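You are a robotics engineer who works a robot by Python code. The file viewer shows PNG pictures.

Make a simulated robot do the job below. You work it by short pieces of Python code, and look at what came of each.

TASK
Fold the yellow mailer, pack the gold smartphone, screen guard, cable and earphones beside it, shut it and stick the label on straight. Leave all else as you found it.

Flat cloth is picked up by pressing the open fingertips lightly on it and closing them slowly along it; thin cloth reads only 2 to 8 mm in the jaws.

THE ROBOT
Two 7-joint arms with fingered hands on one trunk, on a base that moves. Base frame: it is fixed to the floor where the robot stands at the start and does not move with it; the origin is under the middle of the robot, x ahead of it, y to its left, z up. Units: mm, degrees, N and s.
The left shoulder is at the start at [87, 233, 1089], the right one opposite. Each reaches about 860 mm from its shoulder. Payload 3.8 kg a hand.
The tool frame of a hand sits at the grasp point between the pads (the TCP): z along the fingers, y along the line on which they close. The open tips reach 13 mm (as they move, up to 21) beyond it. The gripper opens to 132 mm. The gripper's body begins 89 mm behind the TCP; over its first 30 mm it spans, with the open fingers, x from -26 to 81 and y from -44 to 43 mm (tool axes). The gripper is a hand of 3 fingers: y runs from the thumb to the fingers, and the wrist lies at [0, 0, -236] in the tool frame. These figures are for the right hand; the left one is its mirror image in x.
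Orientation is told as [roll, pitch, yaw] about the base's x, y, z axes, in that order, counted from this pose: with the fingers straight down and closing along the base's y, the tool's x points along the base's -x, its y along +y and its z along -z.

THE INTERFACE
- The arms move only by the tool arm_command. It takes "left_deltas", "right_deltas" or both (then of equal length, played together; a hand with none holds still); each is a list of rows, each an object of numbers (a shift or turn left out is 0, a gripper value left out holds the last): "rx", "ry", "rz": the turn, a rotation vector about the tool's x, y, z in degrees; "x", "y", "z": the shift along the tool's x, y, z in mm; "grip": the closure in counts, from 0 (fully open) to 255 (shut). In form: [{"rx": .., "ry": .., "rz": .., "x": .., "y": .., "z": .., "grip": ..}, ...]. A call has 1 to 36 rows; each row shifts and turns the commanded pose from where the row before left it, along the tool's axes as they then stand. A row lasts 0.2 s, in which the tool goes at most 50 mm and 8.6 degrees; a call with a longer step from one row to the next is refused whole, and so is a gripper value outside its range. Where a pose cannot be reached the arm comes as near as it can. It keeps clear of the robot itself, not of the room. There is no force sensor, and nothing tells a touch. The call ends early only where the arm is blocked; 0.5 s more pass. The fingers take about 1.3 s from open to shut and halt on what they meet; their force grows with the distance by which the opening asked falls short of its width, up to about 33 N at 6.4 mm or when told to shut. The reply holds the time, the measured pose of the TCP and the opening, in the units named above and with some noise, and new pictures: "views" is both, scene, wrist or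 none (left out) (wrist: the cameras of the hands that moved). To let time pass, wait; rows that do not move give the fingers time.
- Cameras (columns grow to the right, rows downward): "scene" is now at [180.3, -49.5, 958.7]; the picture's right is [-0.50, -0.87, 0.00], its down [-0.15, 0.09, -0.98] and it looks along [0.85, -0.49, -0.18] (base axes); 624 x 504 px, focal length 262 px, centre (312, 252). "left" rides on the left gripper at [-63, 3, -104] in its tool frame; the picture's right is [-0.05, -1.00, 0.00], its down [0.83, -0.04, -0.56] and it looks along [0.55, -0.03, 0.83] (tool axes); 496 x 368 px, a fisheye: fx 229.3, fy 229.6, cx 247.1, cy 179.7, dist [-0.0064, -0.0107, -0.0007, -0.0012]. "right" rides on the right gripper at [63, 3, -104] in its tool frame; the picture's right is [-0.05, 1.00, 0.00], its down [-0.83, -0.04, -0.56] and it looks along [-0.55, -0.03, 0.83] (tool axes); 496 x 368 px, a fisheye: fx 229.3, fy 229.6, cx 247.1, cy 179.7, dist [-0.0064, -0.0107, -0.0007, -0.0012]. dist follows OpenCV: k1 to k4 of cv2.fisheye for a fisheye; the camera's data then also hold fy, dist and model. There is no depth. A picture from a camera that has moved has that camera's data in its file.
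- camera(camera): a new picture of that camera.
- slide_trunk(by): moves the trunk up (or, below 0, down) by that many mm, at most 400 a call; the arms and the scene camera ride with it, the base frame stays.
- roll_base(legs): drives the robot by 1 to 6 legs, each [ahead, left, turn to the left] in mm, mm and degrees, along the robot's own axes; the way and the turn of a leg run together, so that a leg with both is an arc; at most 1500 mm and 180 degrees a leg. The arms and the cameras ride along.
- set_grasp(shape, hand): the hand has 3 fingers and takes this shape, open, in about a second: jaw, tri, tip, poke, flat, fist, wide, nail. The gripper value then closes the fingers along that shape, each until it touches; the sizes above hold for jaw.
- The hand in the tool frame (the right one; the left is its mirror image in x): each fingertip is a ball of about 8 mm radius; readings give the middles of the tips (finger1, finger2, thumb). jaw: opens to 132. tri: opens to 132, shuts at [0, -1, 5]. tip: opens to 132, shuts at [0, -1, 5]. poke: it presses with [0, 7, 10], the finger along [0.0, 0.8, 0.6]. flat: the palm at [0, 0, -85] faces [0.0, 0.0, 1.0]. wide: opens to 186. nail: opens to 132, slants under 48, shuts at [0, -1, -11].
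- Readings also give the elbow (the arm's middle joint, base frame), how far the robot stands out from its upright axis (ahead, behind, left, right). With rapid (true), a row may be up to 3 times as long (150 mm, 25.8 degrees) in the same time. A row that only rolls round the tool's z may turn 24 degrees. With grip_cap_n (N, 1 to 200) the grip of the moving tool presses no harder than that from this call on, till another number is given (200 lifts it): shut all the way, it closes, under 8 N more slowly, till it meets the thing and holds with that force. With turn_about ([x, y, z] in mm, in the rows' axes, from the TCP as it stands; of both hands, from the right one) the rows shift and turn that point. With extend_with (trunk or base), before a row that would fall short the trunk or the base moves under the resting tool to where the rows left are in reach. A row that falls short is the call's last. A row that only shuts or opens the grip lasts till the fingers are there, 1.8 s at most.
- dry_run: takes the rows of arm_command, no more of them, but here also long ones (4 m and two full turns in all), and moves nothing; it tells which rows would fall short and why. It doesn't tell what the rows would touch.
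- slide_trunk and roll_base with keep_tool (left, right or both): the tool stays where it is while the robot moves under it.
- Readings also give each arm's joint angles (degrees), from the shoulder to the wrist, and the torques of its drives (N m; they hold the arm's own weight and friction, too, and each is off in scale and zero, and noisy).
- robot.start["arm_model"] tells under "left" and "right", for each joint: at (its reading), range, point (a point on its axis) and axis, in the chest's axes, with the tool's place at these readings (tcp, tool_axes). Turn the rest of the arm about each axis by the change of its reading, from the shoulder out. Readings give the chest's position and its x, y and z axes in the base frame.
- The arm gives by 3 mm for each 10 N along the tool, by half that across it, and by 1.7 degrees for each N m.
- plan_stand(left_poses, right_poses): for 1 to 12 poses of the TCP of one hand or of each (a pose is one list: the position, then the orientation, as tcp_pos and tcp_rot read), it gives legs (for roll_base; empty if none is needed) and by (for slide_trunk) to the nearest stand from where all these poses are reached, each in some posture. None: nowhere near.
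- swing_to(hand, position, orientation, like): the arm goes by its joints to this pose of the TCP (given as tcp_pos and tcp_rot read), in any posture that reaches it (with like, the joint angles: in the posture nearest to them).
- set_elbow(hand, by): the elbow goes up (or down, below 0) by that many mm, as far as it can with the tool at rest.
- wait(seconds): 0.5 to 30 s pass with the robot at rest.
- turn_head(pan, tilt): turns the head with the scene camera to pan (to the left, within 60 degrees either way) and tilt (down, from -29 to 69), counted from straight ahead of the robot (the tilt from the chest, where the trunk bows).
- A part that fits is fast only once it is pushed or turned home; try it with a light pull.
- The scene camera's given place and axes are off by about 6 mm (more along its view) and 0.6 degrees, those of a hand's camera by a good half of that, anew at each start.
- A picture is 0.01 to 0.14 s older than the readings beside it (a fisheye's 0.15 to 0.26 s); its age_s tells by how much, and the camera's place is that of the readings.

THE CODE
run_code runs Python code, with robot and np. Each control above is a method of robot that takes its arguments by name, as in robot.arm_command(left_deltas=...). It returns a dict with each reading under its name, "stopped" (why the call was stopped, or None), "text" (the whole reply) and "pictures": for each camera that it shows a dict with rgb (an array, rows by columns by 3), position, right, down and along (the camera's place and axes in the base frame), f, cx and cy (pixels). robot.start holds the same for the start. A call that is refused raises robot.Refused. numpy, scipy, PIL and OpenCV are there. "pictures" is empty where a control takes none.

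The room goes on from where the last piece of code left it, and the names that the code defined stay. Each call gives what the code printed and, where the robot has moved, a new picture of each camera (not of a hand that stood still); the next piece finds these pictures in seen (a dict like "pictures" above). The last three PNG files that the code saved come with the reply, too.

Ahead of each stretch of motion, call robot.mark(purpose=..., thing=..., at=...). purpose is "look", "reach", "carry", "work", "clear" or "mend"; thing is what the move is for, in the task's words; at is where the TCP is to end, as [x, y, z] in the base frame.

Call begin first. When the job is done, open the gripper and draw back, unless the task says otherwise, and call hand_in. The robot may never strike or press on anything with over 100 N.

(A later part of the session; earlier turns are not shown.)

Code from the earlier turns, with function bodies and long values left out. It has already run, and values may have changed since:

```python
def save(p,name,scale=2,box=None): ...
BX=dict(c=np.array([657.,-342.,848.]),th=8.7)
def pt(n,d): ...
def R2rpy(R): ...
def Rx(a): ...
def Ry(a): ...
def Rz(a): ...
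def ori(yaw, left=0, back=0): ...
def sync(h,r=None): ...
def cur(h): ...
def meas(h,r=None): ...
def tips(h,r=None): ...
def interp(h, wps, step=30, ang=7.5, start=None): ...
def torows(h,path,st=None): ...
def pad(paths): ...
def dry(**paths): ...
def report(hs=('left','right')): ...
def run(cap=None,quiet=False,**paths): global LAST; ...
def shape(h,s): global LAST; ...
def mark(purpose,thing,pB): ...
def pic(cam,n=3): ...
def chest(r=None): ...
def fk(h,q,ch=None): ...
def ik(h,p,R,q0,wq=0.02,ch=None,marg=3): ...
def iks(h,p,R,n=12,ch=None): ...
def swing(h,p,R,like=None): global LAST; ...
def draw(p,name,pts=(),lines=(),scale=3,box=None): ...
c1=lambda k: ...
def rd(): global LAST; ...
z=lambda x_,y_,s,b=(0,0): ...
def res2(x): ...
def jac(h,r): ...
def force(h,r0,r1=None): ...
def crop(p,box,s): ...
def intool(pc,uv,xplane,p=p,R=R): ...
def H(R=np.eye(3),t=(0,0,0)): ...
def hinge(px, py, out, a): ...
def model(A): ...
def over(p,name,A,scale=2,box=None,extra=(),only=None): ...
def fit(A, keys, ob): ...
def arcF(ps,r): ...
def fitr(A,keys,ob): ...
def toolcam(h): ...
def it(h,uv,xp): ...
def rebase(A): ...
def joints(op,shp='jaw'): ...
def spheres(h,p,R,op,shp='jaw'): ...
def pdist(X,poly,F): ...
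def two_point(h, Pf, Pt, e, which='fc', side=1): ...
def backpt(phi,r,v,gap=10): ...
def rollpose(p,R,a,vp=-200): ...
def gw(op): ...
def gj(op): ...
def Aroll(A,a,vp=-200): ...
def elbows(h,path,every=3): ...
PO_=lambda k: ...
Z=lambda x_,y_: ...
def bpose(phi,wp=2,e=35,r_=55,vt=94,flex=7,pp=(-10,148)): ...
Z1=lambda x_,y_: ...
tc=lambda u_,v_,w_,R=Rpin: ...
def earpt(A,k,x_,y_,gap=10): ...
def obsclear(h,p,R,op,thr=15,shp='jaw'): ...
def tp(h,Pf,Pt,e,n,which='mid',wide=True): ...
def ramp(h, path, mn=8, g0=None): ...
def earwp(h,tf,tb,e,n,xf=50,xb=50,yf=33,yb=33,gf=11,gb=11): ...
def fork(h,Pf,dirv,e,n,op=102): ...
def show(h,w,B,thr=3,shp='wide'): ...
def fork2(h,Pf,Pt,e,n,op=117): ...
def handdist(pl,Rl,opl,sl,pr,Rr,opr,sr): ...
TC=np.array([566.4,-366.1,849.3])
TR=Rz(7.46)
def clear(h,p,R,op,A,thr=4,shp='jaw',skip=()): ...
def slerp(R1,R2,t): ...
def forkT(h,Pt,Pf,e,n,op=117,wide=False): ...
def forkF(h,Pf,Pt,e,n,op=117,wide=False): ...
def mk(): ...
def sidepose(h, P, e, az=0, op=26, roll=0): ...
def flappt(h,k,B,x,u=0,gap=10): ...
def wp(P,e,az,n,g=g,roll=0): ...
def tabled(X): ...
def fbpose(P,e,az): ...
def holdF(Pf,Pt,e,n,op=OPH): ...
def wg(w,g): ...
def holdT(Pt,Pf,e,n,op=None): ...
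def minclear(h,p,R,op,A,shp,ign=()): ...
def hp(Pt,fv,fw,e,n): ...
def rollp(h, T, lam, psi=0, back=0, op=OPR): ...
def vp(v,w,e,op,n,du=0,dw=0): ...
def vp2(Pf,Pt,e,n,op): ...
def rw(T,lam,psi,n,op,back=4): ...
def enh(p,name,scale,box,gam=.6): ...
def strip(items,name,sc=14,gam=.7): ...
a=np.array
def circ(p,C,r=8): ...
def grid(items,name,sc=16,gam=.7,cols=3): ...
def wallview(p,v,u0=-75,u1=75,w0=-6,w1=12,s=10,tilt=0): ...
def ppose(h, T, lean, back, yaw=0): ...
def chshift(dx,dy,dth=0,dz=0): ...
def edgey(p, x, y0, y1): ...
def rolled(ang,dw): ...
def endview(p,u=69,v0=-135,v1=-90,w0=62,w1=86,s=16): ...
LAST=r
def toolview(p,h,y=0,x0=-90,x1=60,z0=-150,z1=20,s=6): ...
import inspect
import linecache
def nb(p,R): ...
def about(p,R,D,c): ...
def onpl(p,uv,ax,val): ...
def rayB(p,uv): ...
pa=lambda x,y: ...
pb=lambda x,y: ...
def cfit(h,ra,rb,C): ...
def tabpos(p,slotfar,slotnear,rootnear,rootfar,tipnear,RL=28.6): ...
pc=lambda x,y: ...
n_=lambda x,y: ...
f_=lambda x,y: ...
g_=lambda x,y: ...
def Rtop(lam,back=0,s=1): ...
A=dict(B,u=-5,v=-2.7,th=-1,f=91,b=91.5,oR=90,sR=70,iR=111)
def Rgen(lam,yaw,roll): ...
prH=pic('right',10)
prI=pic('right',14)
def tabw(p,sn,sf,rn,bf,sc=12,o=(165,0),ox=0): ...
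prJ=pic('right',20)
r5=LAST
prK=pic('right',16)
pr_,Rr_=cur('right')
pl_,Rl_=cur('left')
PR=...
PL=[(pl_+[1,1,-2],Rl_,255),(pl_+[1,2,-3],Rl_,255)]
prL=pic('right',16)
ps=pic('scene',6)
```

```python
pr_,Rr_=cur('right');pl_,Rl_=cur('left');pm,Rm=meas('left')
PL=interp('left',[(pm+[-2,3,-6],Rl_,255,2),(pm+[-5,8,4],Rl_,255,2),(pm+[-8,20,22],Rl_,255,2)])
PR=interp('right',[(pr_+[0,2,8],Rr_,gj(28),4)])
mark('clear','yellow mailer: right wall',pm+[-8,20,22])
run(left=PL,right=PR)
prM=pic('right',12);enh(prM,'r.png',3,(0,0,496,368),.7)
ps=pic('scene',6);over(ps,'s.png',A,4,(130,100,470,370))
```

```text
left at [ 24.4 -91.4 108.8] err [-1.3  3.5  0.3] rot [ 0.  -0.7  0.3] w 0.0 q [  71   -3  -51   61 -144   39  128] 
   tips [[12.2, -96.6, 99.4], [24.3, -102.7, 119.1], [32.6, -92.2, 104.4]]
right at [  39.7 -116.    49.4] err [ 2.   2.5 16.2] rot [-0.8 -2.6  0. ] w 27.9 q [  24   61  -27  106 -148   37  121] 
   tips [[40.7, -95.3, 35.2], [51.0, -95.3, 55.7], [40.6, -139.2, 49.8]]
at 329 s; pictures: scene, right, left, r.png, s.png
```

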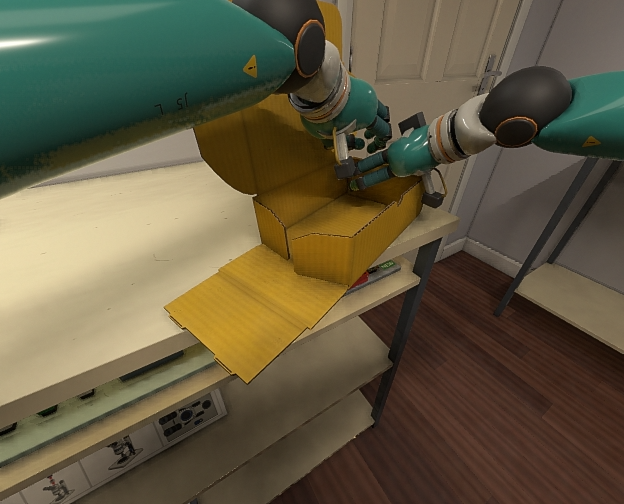

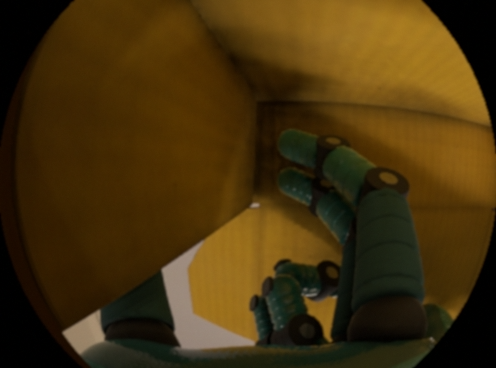

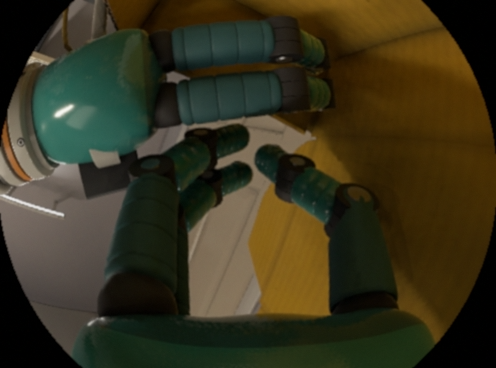

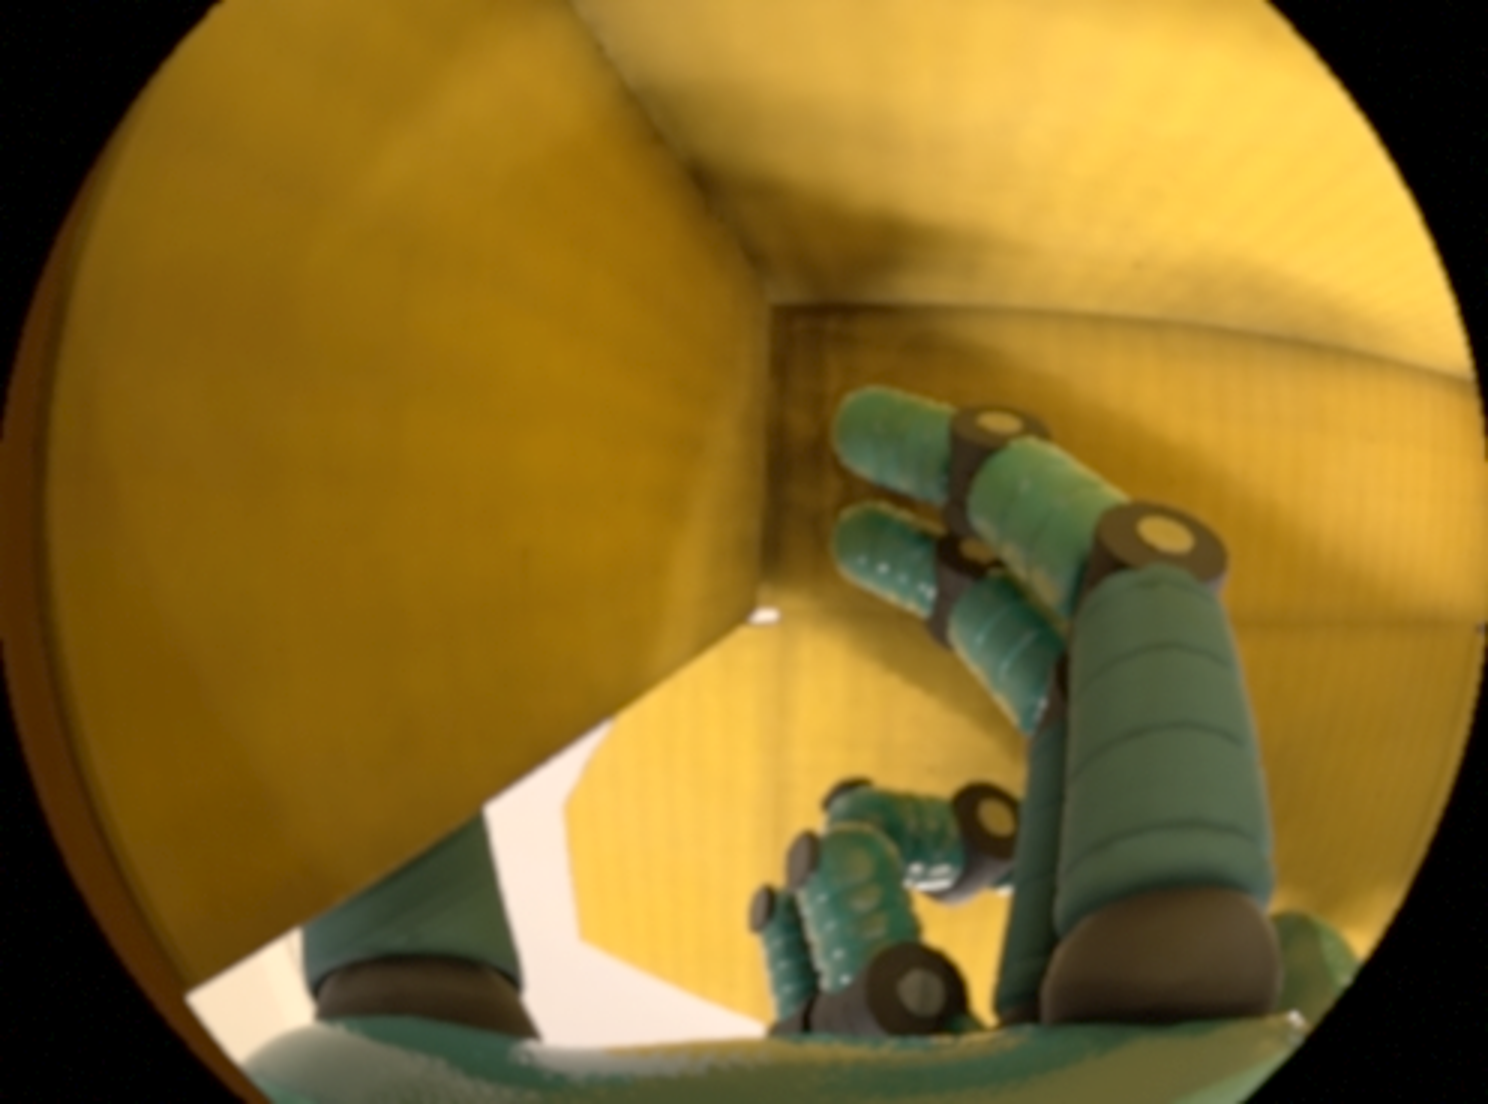

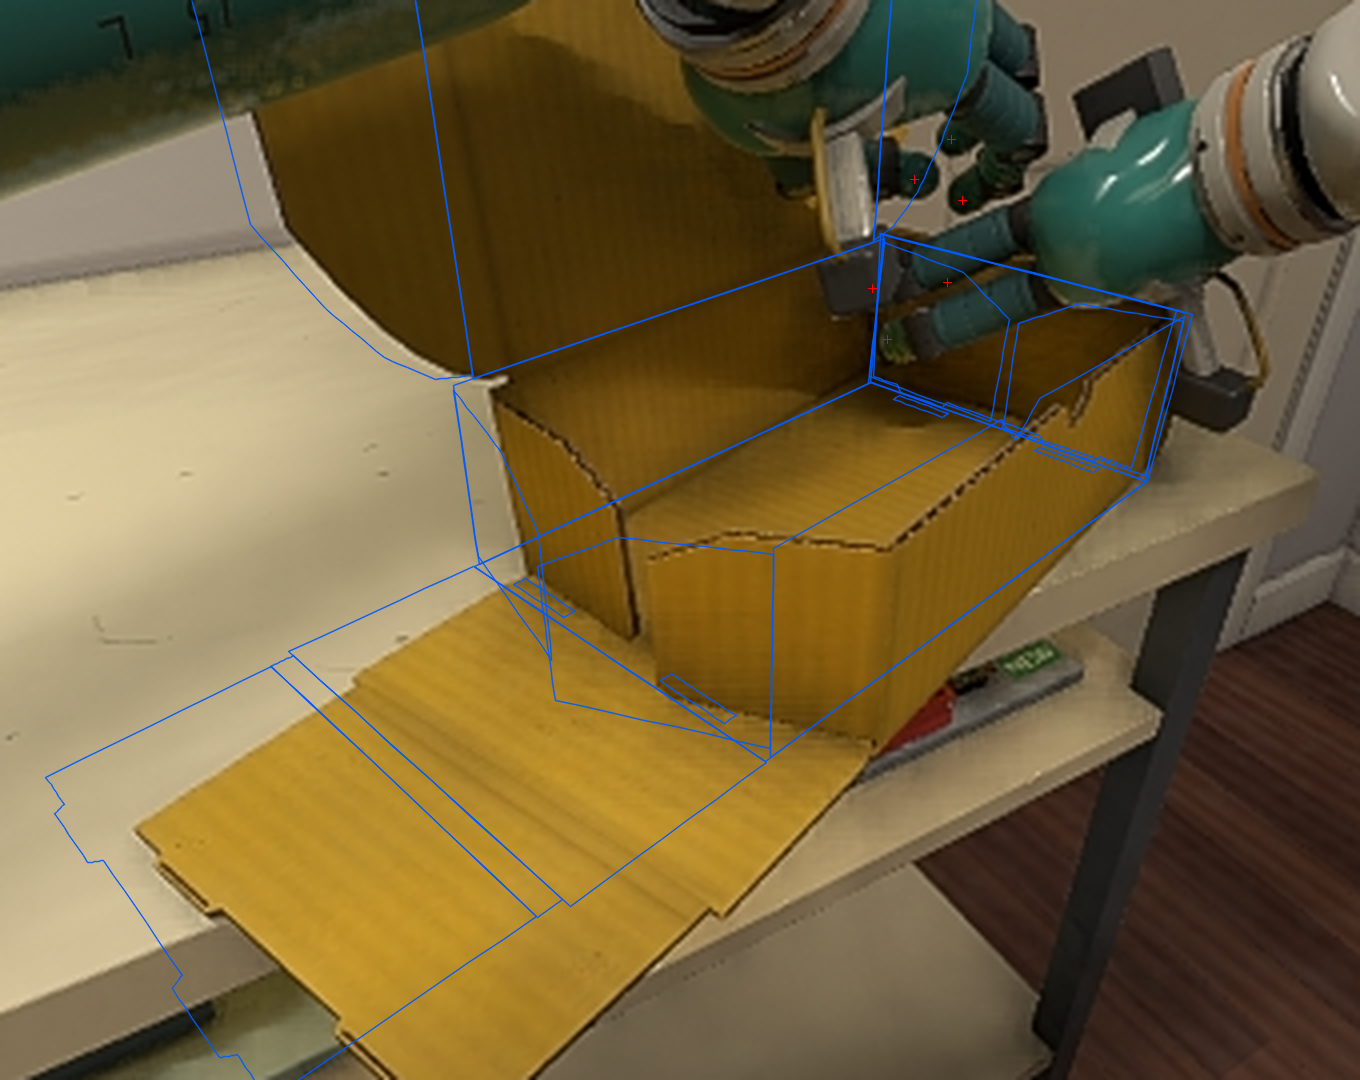

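```python
ps=pic('scene',10);save(ps,'s.png',4,(150,100,470,400))
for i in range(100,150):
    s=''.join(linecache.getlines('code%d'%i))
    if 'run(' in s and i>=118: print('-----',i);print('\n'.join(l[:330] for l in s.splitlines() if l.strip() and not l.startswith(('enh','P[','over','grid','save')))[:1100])
```

```text
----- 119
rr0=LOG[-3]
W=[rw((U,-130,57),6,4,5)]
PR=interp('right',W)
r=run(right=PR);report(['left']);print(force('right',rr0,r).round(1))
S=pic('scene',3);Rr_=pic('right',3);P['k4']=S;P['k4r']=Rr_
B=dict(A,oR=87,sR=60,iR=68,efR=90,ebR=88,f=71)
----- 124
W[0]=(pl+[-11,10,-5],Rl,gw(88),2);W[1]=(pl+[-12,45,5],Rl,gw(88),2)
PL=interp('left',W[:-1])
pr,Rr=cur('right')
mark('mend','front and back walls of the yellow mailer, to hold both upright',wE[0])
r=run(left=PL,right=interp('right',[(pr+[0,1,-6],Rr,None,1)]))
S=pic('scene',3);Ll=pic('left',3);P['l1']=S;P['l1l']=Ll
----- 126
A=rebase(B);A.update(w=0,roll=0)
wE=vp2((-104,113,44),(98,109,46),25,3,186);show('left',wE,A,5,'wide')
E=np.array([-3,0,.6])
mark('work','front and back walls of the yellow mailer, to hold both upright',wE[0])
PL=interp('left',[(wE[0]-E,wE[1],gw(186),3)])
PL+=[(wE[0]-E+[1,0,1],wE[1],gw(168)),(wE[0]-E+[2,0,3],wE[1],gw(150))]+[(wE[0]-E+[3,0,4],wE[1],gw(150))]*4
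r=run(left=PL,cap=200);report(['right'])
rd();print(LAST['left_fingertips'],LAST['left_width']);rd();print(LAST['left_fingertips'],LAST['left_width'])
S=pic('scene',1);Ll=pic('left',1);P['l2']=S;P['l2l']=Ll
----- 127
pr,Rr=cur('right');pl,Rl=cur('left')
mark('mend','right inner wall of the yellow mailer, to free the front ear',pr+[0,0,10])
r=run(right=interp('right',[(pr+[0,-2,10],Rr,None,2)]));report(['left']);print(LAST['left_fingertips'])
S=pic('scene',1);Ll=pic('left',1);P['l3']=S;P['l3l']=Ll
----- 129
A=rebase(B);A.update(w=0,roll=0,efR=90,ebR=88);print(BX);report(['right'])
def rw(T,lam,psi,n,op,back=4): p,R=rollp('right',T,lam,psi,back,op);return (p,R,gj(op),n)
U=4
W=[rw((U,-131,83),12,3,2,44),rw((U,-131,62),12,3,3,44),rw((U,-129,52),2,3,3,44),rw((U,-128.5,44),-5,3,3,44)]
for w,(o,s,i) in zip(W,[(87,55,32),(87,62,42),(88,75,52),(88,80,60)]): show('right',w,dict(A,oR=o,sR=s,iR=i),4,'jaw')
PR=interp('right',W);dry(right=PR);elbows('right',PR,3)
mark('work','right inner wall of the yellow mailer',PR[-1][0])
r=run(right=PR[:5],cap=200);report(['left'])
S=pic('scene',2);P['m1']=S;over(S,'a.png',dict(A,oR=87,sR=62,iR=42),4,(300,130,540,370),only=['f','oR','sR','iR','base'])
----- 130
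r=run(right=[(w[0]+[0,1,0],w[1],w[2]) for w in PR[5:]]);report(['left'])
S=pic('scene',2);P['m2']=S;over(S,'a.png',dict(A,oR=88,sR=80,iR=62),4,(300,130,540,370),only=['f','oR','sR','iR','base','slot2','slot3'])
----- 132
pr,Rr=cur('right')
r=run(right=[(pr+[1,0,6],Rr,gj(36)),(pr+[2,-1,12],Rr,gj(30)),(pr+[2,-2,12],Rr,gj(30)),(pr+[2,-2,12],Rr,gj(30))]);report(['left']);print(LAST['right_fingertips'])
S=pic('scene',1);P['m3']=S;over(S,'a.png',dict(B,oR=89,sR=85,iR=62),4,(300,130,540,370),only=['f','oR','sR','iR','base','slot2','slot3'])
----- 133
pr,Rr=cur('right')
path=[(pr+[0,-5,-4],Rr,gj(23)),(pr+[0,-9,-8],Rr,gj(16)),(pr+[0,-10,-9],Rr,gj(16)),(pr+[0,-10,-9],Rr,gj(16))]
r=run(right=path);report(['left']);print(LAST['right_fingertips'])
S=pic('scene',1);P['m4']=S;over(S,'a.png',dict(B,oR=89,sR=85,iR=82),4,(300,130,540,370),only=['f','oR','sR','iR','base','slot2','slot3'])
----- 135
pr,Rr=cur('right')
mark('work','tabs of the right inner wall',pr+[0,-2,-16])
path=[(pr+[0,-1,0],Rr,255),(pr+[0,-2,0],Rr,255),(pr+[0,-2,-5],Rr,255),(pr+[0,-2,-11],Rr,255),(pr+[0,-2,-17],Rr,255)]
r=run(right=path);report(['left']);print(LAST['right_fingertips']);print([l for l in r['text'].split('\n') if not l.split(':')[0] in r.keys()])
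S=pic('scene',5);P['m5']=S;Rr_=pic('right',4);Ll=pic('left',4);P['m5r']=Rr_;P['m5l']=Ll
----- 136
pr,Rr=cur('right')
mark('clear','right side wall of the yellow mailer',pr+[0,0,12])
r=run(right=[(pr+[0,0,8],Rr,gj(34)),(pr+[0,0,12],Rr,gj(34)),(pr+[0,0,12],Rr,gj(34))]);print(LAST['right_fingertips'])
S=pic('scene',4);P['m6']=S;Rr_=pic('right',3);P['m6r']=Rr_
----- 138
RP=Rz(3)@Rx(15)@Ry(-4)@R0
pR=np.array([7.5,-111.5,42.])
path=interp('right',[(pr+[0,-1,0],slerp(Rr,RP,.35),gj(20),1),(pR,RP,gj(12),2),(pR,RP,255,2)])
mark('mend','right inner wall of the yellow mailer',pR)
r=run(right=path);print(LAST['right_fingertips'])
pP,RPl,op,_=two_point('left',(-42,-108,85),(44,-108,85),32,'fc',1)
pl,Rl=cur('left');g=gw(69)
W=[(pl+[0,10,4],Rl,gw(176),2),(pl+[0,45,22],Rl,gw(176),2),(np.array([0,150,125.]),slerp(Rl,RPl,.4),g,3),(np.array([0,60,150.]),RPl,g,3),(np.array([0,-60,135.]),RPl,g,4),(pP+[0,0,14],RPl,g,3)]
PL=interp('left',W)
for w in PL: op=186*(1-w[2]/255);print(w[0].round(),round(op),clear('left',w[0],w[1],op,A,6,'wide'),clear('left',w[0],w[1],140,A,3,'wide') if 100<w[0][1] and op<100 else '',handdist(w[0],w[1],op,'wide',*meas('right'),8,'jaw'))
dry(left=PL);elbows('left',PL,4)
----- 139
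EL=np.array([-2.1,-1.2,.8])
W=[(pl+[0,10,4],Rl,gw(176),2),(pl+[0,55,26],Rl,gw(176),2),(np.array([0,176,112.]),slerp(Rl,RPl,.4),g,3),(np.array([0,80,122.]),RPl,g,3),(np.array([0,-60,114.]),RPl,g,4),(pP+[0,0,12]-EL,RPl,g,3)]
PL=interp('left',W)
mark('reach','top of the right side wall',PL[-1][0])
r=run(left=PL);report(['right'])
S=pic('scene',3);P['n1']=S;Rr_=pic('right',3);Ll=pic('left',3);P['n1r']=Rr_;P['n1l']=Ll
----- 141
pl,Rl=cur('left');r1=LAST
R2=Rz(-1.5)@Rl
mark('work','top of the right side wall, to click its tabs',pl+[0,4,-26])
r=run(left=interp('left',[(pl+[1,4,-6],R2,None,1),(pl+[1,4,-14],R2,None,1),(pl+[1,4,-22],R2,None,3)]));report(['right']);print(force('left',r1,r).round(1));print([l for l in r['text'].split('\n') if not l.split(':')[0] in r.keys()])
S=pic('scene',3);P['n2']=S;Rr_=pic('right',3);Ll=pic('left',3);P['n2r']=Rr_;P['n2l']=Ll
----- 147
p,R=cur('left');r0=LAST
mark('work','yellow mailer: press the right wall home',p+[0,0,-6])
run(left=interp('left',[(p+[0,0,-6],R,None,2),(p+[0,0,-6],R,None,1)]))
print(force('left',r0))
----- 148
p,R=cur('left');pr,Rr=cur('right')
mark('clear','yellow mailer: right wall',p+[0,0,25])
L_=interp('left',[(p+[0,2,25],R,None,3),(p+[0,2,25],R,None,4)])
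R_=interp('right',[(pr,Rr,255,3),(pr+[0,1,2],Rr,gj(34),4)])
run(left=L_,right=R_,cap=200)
at 329 s; pictures: s.png
```

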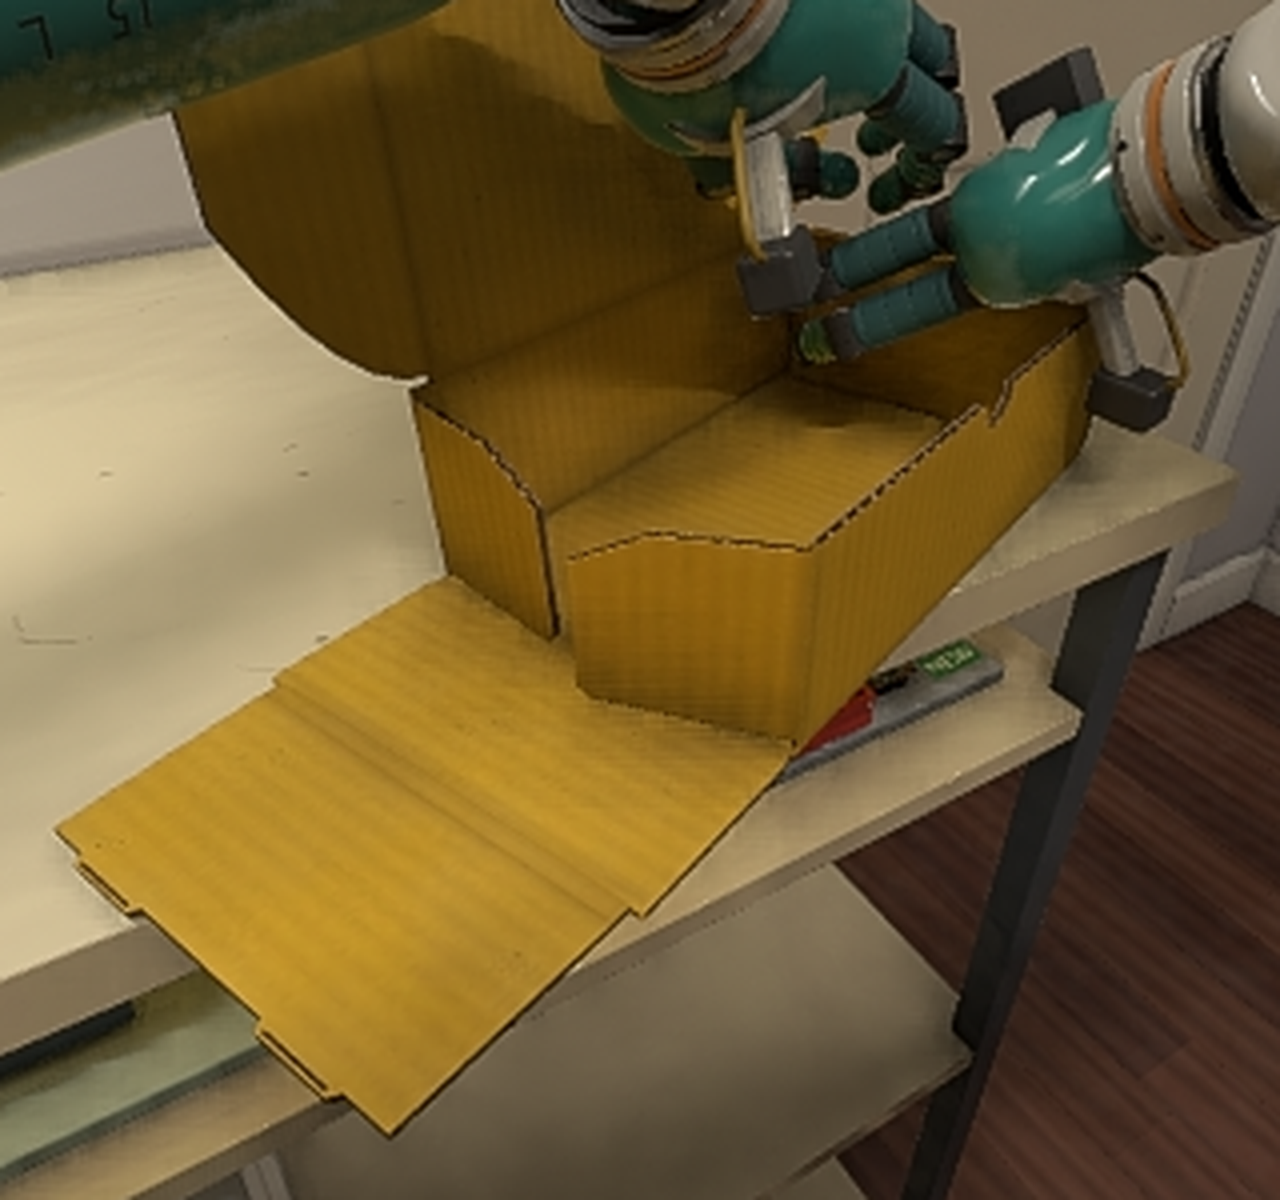

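```python
q=lambda x,y:(150+x/4-.5,100+y/4-.5)
ob=[(ps,'base',(-71.5,115.5),q(792,750)),(ps,'base',(71.5,115.5),q(447,578)),(ps,'base',(71.5,-106),q(795,372)),(ps,'oL',(70.5,72),q(642,917)),(ps,'oL',(70.5,-72),q(274,681)),
(ps,'iL',(66.7,66.4),q(393,1135)),(ps,'iL',(66.7,-66.4),q(55,833)),(ps,'f',(69.7,-113.3),q(812,546)),(ps,'f',(59,0),q(995,420)),(ps,'b',(69.7,113.3),q(413,390)),
(ps,'efL',(67.5,51),q(568,562)),(ps,'efL',(42,65),q(648,535)),(ps,'ebL',(67.5,-51),q(543,510)),(ps,'ebL',(42,-65),q(485,440)),(ps,'base',(-71.5,-115.5),q(1080,452)),(ps,'dL',(60,-113),q(175,112)),(ps,'dL',(60,-61),q(203,226))]
m,F=model(A)
for p_,k,xy,uv in ob: print(k,xy,(F[k]@[xy[0],xy[1],0,1])[:3].round())
B=fit(dict(A,w=0,roll=0,sR=90,iR=90),['u','v','th','f','b','efL','ebL','lid','w','roll'],ob[:15])
over(ps,'s.png',B,4,(150,100,470,400))
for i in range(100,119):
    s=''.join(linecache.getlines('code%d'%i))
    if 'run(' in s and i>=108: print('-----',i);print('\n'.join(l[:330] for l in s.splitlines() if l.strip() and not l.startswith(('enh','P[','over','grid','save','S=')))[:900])
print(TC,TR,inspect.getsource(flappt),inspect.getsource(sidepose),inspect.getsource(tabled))
```

```text
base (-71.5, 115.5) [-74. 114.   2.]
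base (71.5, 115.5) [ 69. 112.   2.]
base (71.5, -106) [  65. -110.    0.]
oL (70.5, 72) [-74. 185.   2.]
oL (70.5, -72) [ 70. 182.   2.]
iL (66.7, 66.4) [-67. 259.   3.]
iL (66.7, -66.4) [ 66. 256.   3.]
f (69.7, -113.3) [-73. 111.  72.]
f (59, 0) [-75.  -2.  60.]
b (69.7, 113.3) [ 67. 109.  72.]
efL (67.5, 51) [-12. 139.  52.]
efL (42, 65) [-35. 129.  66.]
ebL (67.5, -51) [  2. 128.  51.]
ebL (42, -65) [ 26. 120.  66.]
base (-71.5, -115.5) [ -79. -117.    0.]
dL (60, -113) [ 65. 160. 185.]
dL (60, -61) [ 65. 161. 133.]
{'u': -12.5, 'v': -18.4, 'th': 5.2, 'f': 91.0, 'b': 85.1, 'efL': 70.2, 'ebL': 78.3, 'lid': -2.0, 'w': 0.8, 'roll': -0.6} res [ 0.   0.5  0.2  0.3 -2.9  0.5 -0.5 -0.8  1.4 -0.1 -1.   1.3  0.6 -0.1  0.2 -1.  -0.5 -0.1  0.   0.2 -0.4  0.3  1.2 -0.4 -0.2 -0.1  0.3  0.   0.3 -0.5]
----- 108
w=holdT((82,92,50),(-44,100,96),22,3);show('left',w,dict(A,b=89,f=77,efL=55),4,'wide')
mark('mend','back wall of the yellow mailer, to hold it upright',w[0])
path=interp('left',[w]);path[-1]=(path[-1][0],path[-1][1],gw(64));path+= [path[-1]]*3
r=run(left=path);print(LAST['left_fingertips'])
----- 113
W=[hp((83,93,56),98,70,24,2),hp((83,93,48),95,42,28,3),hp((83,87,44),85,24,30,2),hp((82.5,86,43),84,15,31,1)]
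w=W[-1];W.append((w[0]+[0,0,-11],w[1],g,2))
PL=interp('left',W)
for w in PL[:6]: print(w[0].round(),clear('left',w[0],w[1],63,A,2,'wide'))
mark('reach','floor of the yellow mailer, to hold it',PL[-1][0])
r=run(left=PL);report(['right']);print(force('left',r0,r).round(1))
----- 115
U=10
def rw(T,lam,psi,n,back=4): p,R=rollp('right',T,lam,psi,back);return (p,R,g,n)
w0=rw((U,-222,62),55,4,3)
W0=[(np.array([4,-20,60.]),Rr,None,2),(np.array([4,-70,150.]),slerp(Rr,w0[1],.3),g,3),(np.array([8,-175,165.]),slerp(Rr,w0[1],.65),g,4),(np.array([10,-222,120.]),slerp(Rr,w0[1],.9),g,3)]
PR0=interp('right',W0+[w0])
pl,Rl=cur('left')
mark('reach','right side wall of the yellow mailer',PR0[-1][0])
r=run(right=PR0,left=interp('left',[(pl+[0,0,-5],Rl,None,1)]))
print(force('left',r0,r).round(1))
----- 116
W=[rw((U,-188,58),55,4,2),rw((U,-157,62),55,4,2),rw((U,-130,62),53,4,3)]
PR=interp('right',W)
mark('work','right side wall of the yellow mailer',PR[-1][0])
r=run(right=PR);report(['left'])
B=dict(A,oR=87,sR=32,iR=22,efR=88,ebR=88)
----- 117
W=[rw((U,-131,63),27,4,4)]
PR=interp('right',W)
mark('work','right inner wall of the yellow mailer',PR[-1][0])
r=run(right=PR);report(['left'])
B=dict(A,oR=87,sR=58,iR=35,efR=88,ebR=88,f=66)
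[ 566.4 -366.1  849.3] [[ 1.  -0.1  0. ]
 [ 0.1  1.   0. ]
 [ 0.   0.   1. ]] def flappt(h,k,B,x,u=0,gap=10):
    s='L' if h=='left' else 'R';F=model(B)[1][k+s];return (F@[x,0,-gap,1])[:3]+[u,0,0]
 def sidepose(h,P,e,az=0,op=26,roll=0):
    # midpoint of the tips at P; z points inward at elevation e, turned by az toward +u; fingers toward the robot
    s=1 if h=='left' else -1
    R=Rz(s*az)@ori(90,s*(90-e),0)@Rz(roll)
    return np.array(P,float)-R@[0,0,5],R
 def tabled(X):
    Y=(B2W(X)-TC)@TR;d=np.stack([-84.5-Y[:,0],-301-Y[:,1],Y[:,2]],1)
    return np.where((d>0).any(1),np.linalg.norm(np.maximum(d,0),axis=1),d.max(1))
at 329 s; pictures: s.png
```

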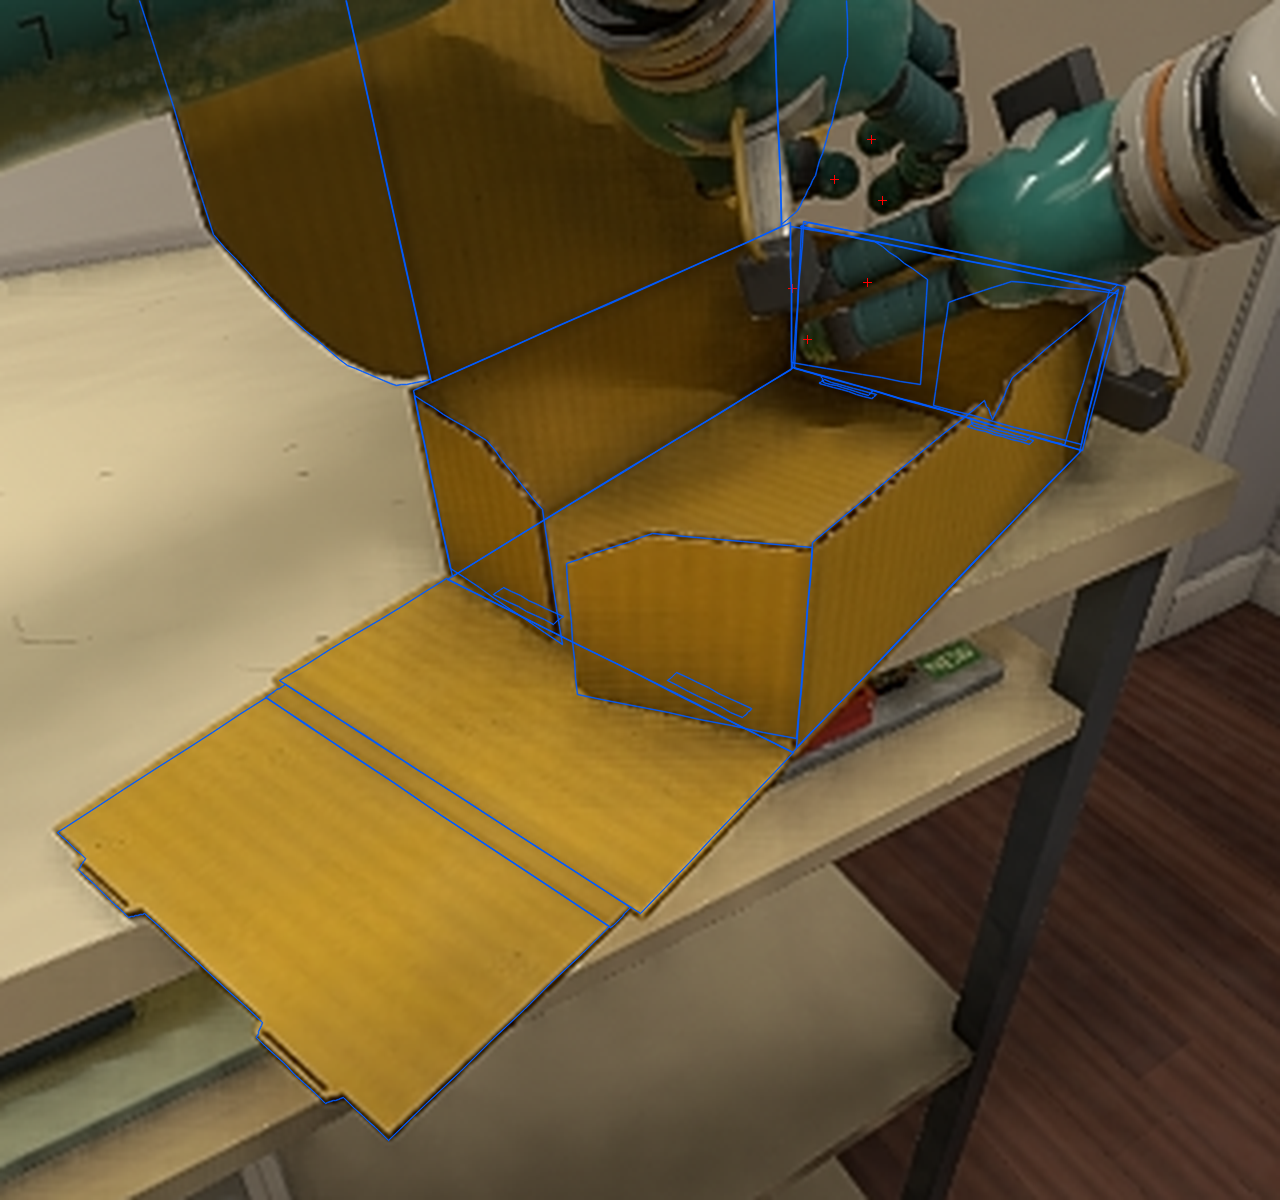

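```python
B=rebase(dict(B,w=0,roll=0,sR=88,iR=92,oR=89,f=88));sync('left');sync('right');print(BX);report()
def Rside(h,lam,yaw=0,roll=0):
    # closing line along u, fingers toward the robot, wrist leaning to the hand's own side by lam, camera on the low side
    s=1 if h=='left' else -1
    z=a([0,-s*np.sin(np.radians(lam)),-np.cos(np.radians(lam))]);y=a([-1.,0,0]);R=np.stack([np.cross(y,z),y,z],1)
    return Rz(s*yaw)@R@Rz(s*roll)
RE=Rside('left',65);RPIN=Ry(-3)@Rside('right',8)
pl_,Rl_=cur('left');pr_,Rr_=cur('right')
WL=[(pl_+[-10,45,14],Rl_,255,2),(a([0,80,130.]),slerp(Rl_,RE,.5),255,4),(a([0,172,118.]),slerp(Rl_,RE,.9),gw(56),3),(a([0,178,70.]),RE,gw(56),2),(a([0,160,50.]),RE,gw(56),2)]
PL=interp('left',WL)
WR=[(pr_,Rr_,gj(28),1),(pr_+[-14,0,8],Rr_,gj(28),2),(pr_+[-25,0,52],slerp(Rr_,RPIN,.08),gj(28),2),(a([0,-70,125.]),slerp(Rr_,RPIN,.5),gj(48),6),(a([0,-14,100.]),RPIN,gj(48),6),(a([0,-12,40.]),RPIN,gj(48),3)]
PR=interp('right',WR)
PP,n=pad(dict(left=PL,right=PR))
for i in range(n):
    l,r=PP['left'][i],PP['right'][i];ol=186*(1-l[2]/255);orr=132*(1-r[2]/255)
    cl=clear('left',l[0],l[1],ol,B,6,'wide');cr=clear('right',r[0],r[1],orr,B,6);hd=handdist(l[0],l[1],ol,'wide',r[0],r[1],orr,'jaw')
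    if cl or cr or hd[0]<15: print(i,cl,cr,hd)
dry(left=PL,right=PR);elbows('left',PL,4);elbows('right',PR,4)
```

```text
{'c': array([ 570.4, -492.7,  849.3]), 'th': np.float64(28.20750222990241)}
left at [ 30.  -76.1 108.8] err [0. 0. 0.] rot [0. 0. 0.] w 0.0 q [  71   -3  -51   61 -144   39  128] 
   tips [[17.4, -80.1, 99.4], [29.0, -87.3, 119.1], [38.2, -77.6, 104.4]]
right at [  43.1 -101.9   49.4] err [0. 0. 0.] rot [0. 0. 0.] w 27.9 q [  24   61  -27  106 -148   37  121] 
   tips [[46.0, -81.5, 35.2], [56.2, -82.4, 55.7], [41.8, -125.1, 49.8]]
0 {} {'cam:f': -9, 'thtip:ebR': 0, 'thL0:ebR': 2, 'thtip:oR': -2, 'thL0:oR': 1, 'thL1:oR': 5, 'thL2:oR': 5, 'palm:oR': 6, 'thL2:sR': 5, 'palm:sR': 4, 'palm:iR': 5} (1, 'fctip', 'fbL2')
1 {} {'cam:f': -2, 'thtip:ebR': 0, 'thL0:ebR': 2, 'thtip:oR': -2, 'thL0:oR': 0, 'thL1:oR': 5} (10, 'fctip', 'fbL2')
2 {} {'thtip:ebR': -1, 'thL0:ebR': 2, 'thtip:oR': -2, 'thL0:oR': 0, 'thL1:oR': 5} (31, 'fctip', 'fbL2')
3 {} {'thtip:ebR': 6, 'thtip:oR': 0, 'thL0:oR': 5, 'thtip:sR': 0, 'thL0:sR': 5} (49, 'fbtip', 'fbL2')
every row is in reach
left fingertips at the last pose, as now bent (base frame): [[487.0, -356.0, 881.0], [492.0, -364.0, 904.0], [504.0, -351.0, 893.0]]
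right fingertips at the last pose, as now bent (base frame): [[561.0, -522.0, 878.0], [550.0, -501.0, 881.0], [595.0, -490.0, 882.0]]
0 [  68    0  -51   70 -147   43  131] 0.0 elbow [  6. 447. 185.] wrist [ -0. 151. 231.]
4 [  58   17  -53  102 -149   51  130] 0.0 elbow [ 44. 543. 153.] wrist [-12. 262. 237.]
8 [  49   38  -55  123 -146   44  120] 0.0 elbow [ 67. 670. 160.] wrist [ -3. 386. 219.]
12 [  45   35  -60  114 -151   34  114] 0.0 elbow [ 48. 669. 133.] wrist [ -0. 374. 150.]
0 [  24   61  -27  106 -148   37  121] 0.0 elbow [-452.  -69.  183.] wrist [-154.  -56.  172.]
4 [  27   75  -28  112 -131   35  112] 0.0 elbow [-473.  -94.  255.] wrist [-176.  -75.  234.]
8 [ 39  80 -34 106 -93  45  63] 0.0 elbow [-453. -105.  299.] wrist [-154. -106.  289.]
12 [ 52  74 -39  98 -86  69  36] 0.0 elbow [-398. -106.  302.] wrist [-100. -105.  326.]
16 [ 65  64 -49  91 -89  88  18] 0.0 elbow [-325.  -94.  303.] wrist [-29. -63. 334.]
20 [ 63  59 -54  89 -95  86  13] 0.0 elbow [-309.  -84.  277.] wrist [-12. -45. 274.]
at 329 s; pictures: scene
```

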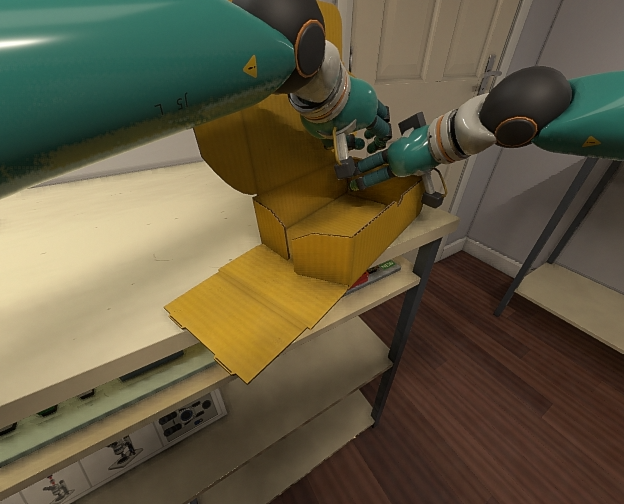

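```python
WR[0]=(pr_+[-2,-4,0],Rr_,gj(32),1);WR[1]=(pr_+[-14,-6,8],Rr_,gj(32),2);WR[2]=(pr_+[-25,-6,52],slerp(Rr_,RPIN,.08),gj(32),2)
PR=interp('right',WR)
mark('reach','floor of the yellow mailer, to hold it, and its left ears',PR[-1][0])
run(left=PL,right=PR,cap=200)
ps=pic('scene',6);pl=pic('left',4);pr=pic('right',4)
over(ps,'s.png',B,4,(130,100,470,400));over(pl,'l.png',B,2);over(pr,'r.png',B,2)
```

```text
left at [  0.2 159.6  45.8] err [ 0.2 -0.4 -4.2] rot [ 0.1  0.2 -0.1] w 55.7 q [  45   36  -61  114 -151   34  114] 
   tips [[-35.3, 159.7, 33.1], [-35.4, 149.8, 54.7], [37.5, 156.1, 43.8]]
right at [  0.2 -11.3  36.5] err [ 0.2  0.7 -3.5] rot [0.1 0.2 0. ] w 47.8 q [ 65  60 -58  89 -93  83  13] 
   tips [[-31.5, -22.7, 28.0], [-31.4, 0.9, 32.1], [33.0, -9.8, 34.1]]
at 335 s; pictures: scene, right, left, s.png, l.png, r.png
```

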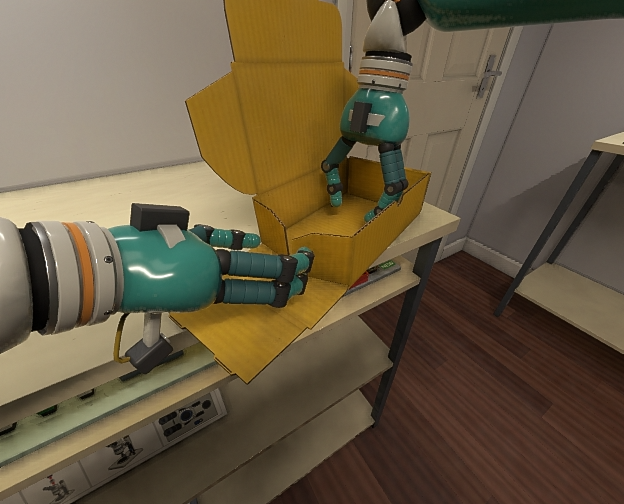

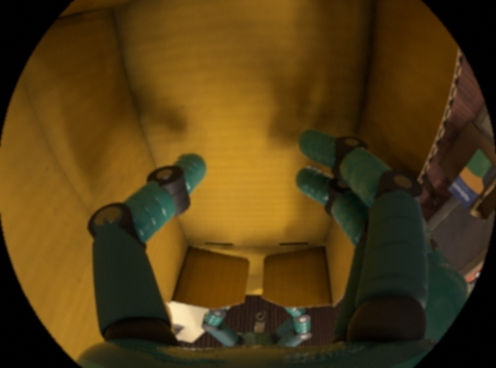

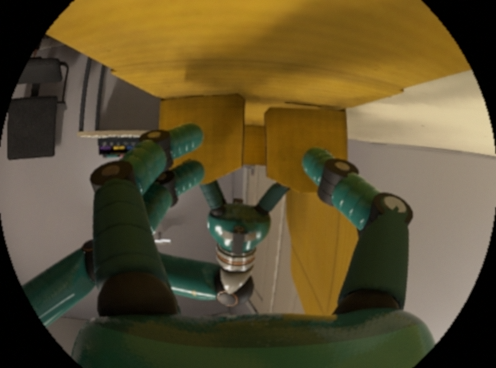

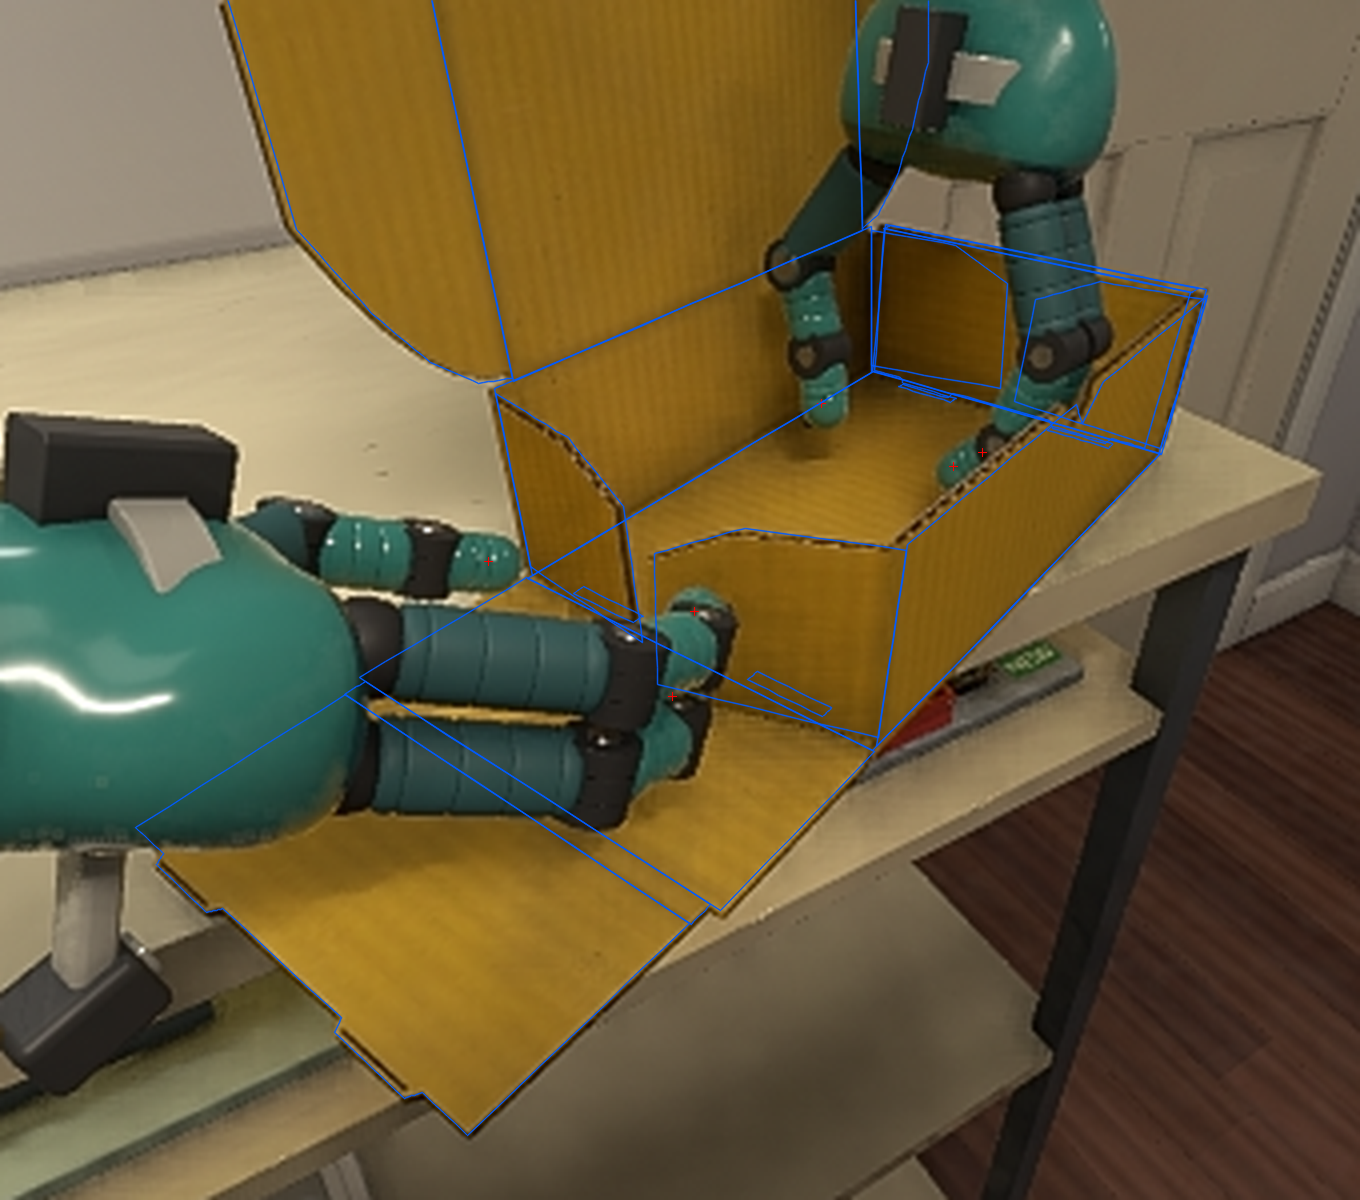

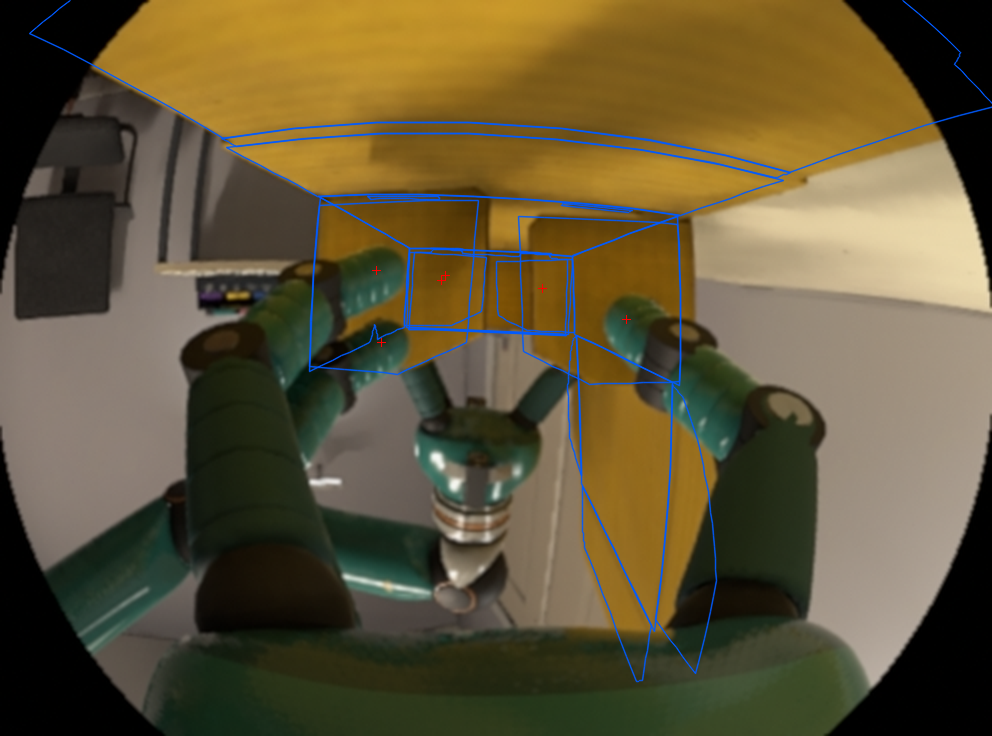

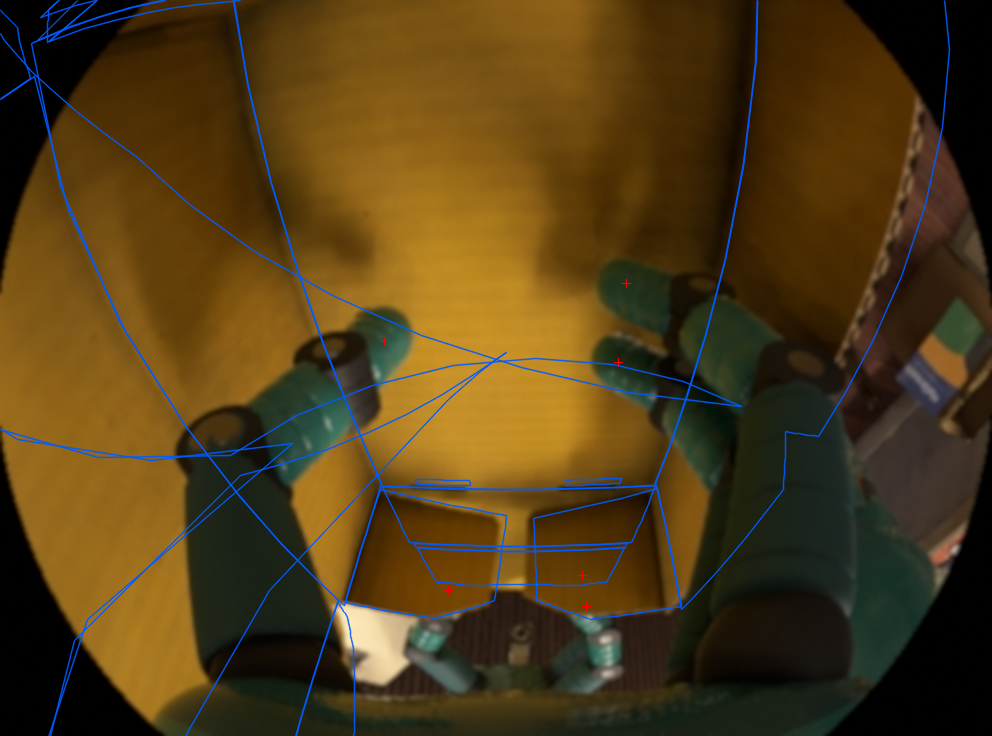

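```python
sync('left');sync('right');B.update(f=91);r0=LAST
pl_,Rl_=cur('left');pr_,Rr_=cur('right');RPIN=Ry(1)@Rside('right',5)
PR=interp('right',[(a([2,-12,16.]),RPIN,gj(48),1),(a([2,-12,-2.]),RPIN,gj(48),2)])
PL=interp('left',[(a([1,156,48.]),RE,gw(56),3),(a([1,120,48.]),RE,gw(56),2),(a([1,99,48.]),RE,gw(56),2),(a([1,99,48.]),RE,gw(56),1),(a([1,165,52.]),RE,gw(56),3)])
mark('work','left ears of the yellow mailer',(1,99,48))
run(left=PL,right=PR);print(force('right',r0).round(1))
ps=pic('scene',6);pl=pic('left',4);pr=pic('right',4)
B.update(efL=80,ebL=80)
over(ps,'s.png',B,4,(130,100,470,400));over(pr,'r.png',B,5,(150,200,370,350),only=['base','efL','ebL','f','b'])
```

```text
left at [ -1.1 167.1  52.2] err [-2.1  2.1  0.2] rot [0.1 0.1 0. ] w 56.0 q [  45   36  -61  115 -151   34  115] 
   tips [[-36.6, 167.1, 39.5], [-36.3, 157.8, 61.3], [36.2, 163.7, 50.3]]
right at [ 4.7 -9.9 16.7] err [ 2.7  2.1 18.7] rot [-0.8 -0.7 -0.1] w 47.6 q [ 66  55 -61  85 -97  85  14] 
   tips [[-31.6, -22.1, 13.0], [-23.8, 2.4, 12.8], [33.5, -9.3, 14.3]]
[-1.2 -0.  36.6]
at 337 s; pictures: scene, right, left, s.png, r.png
```

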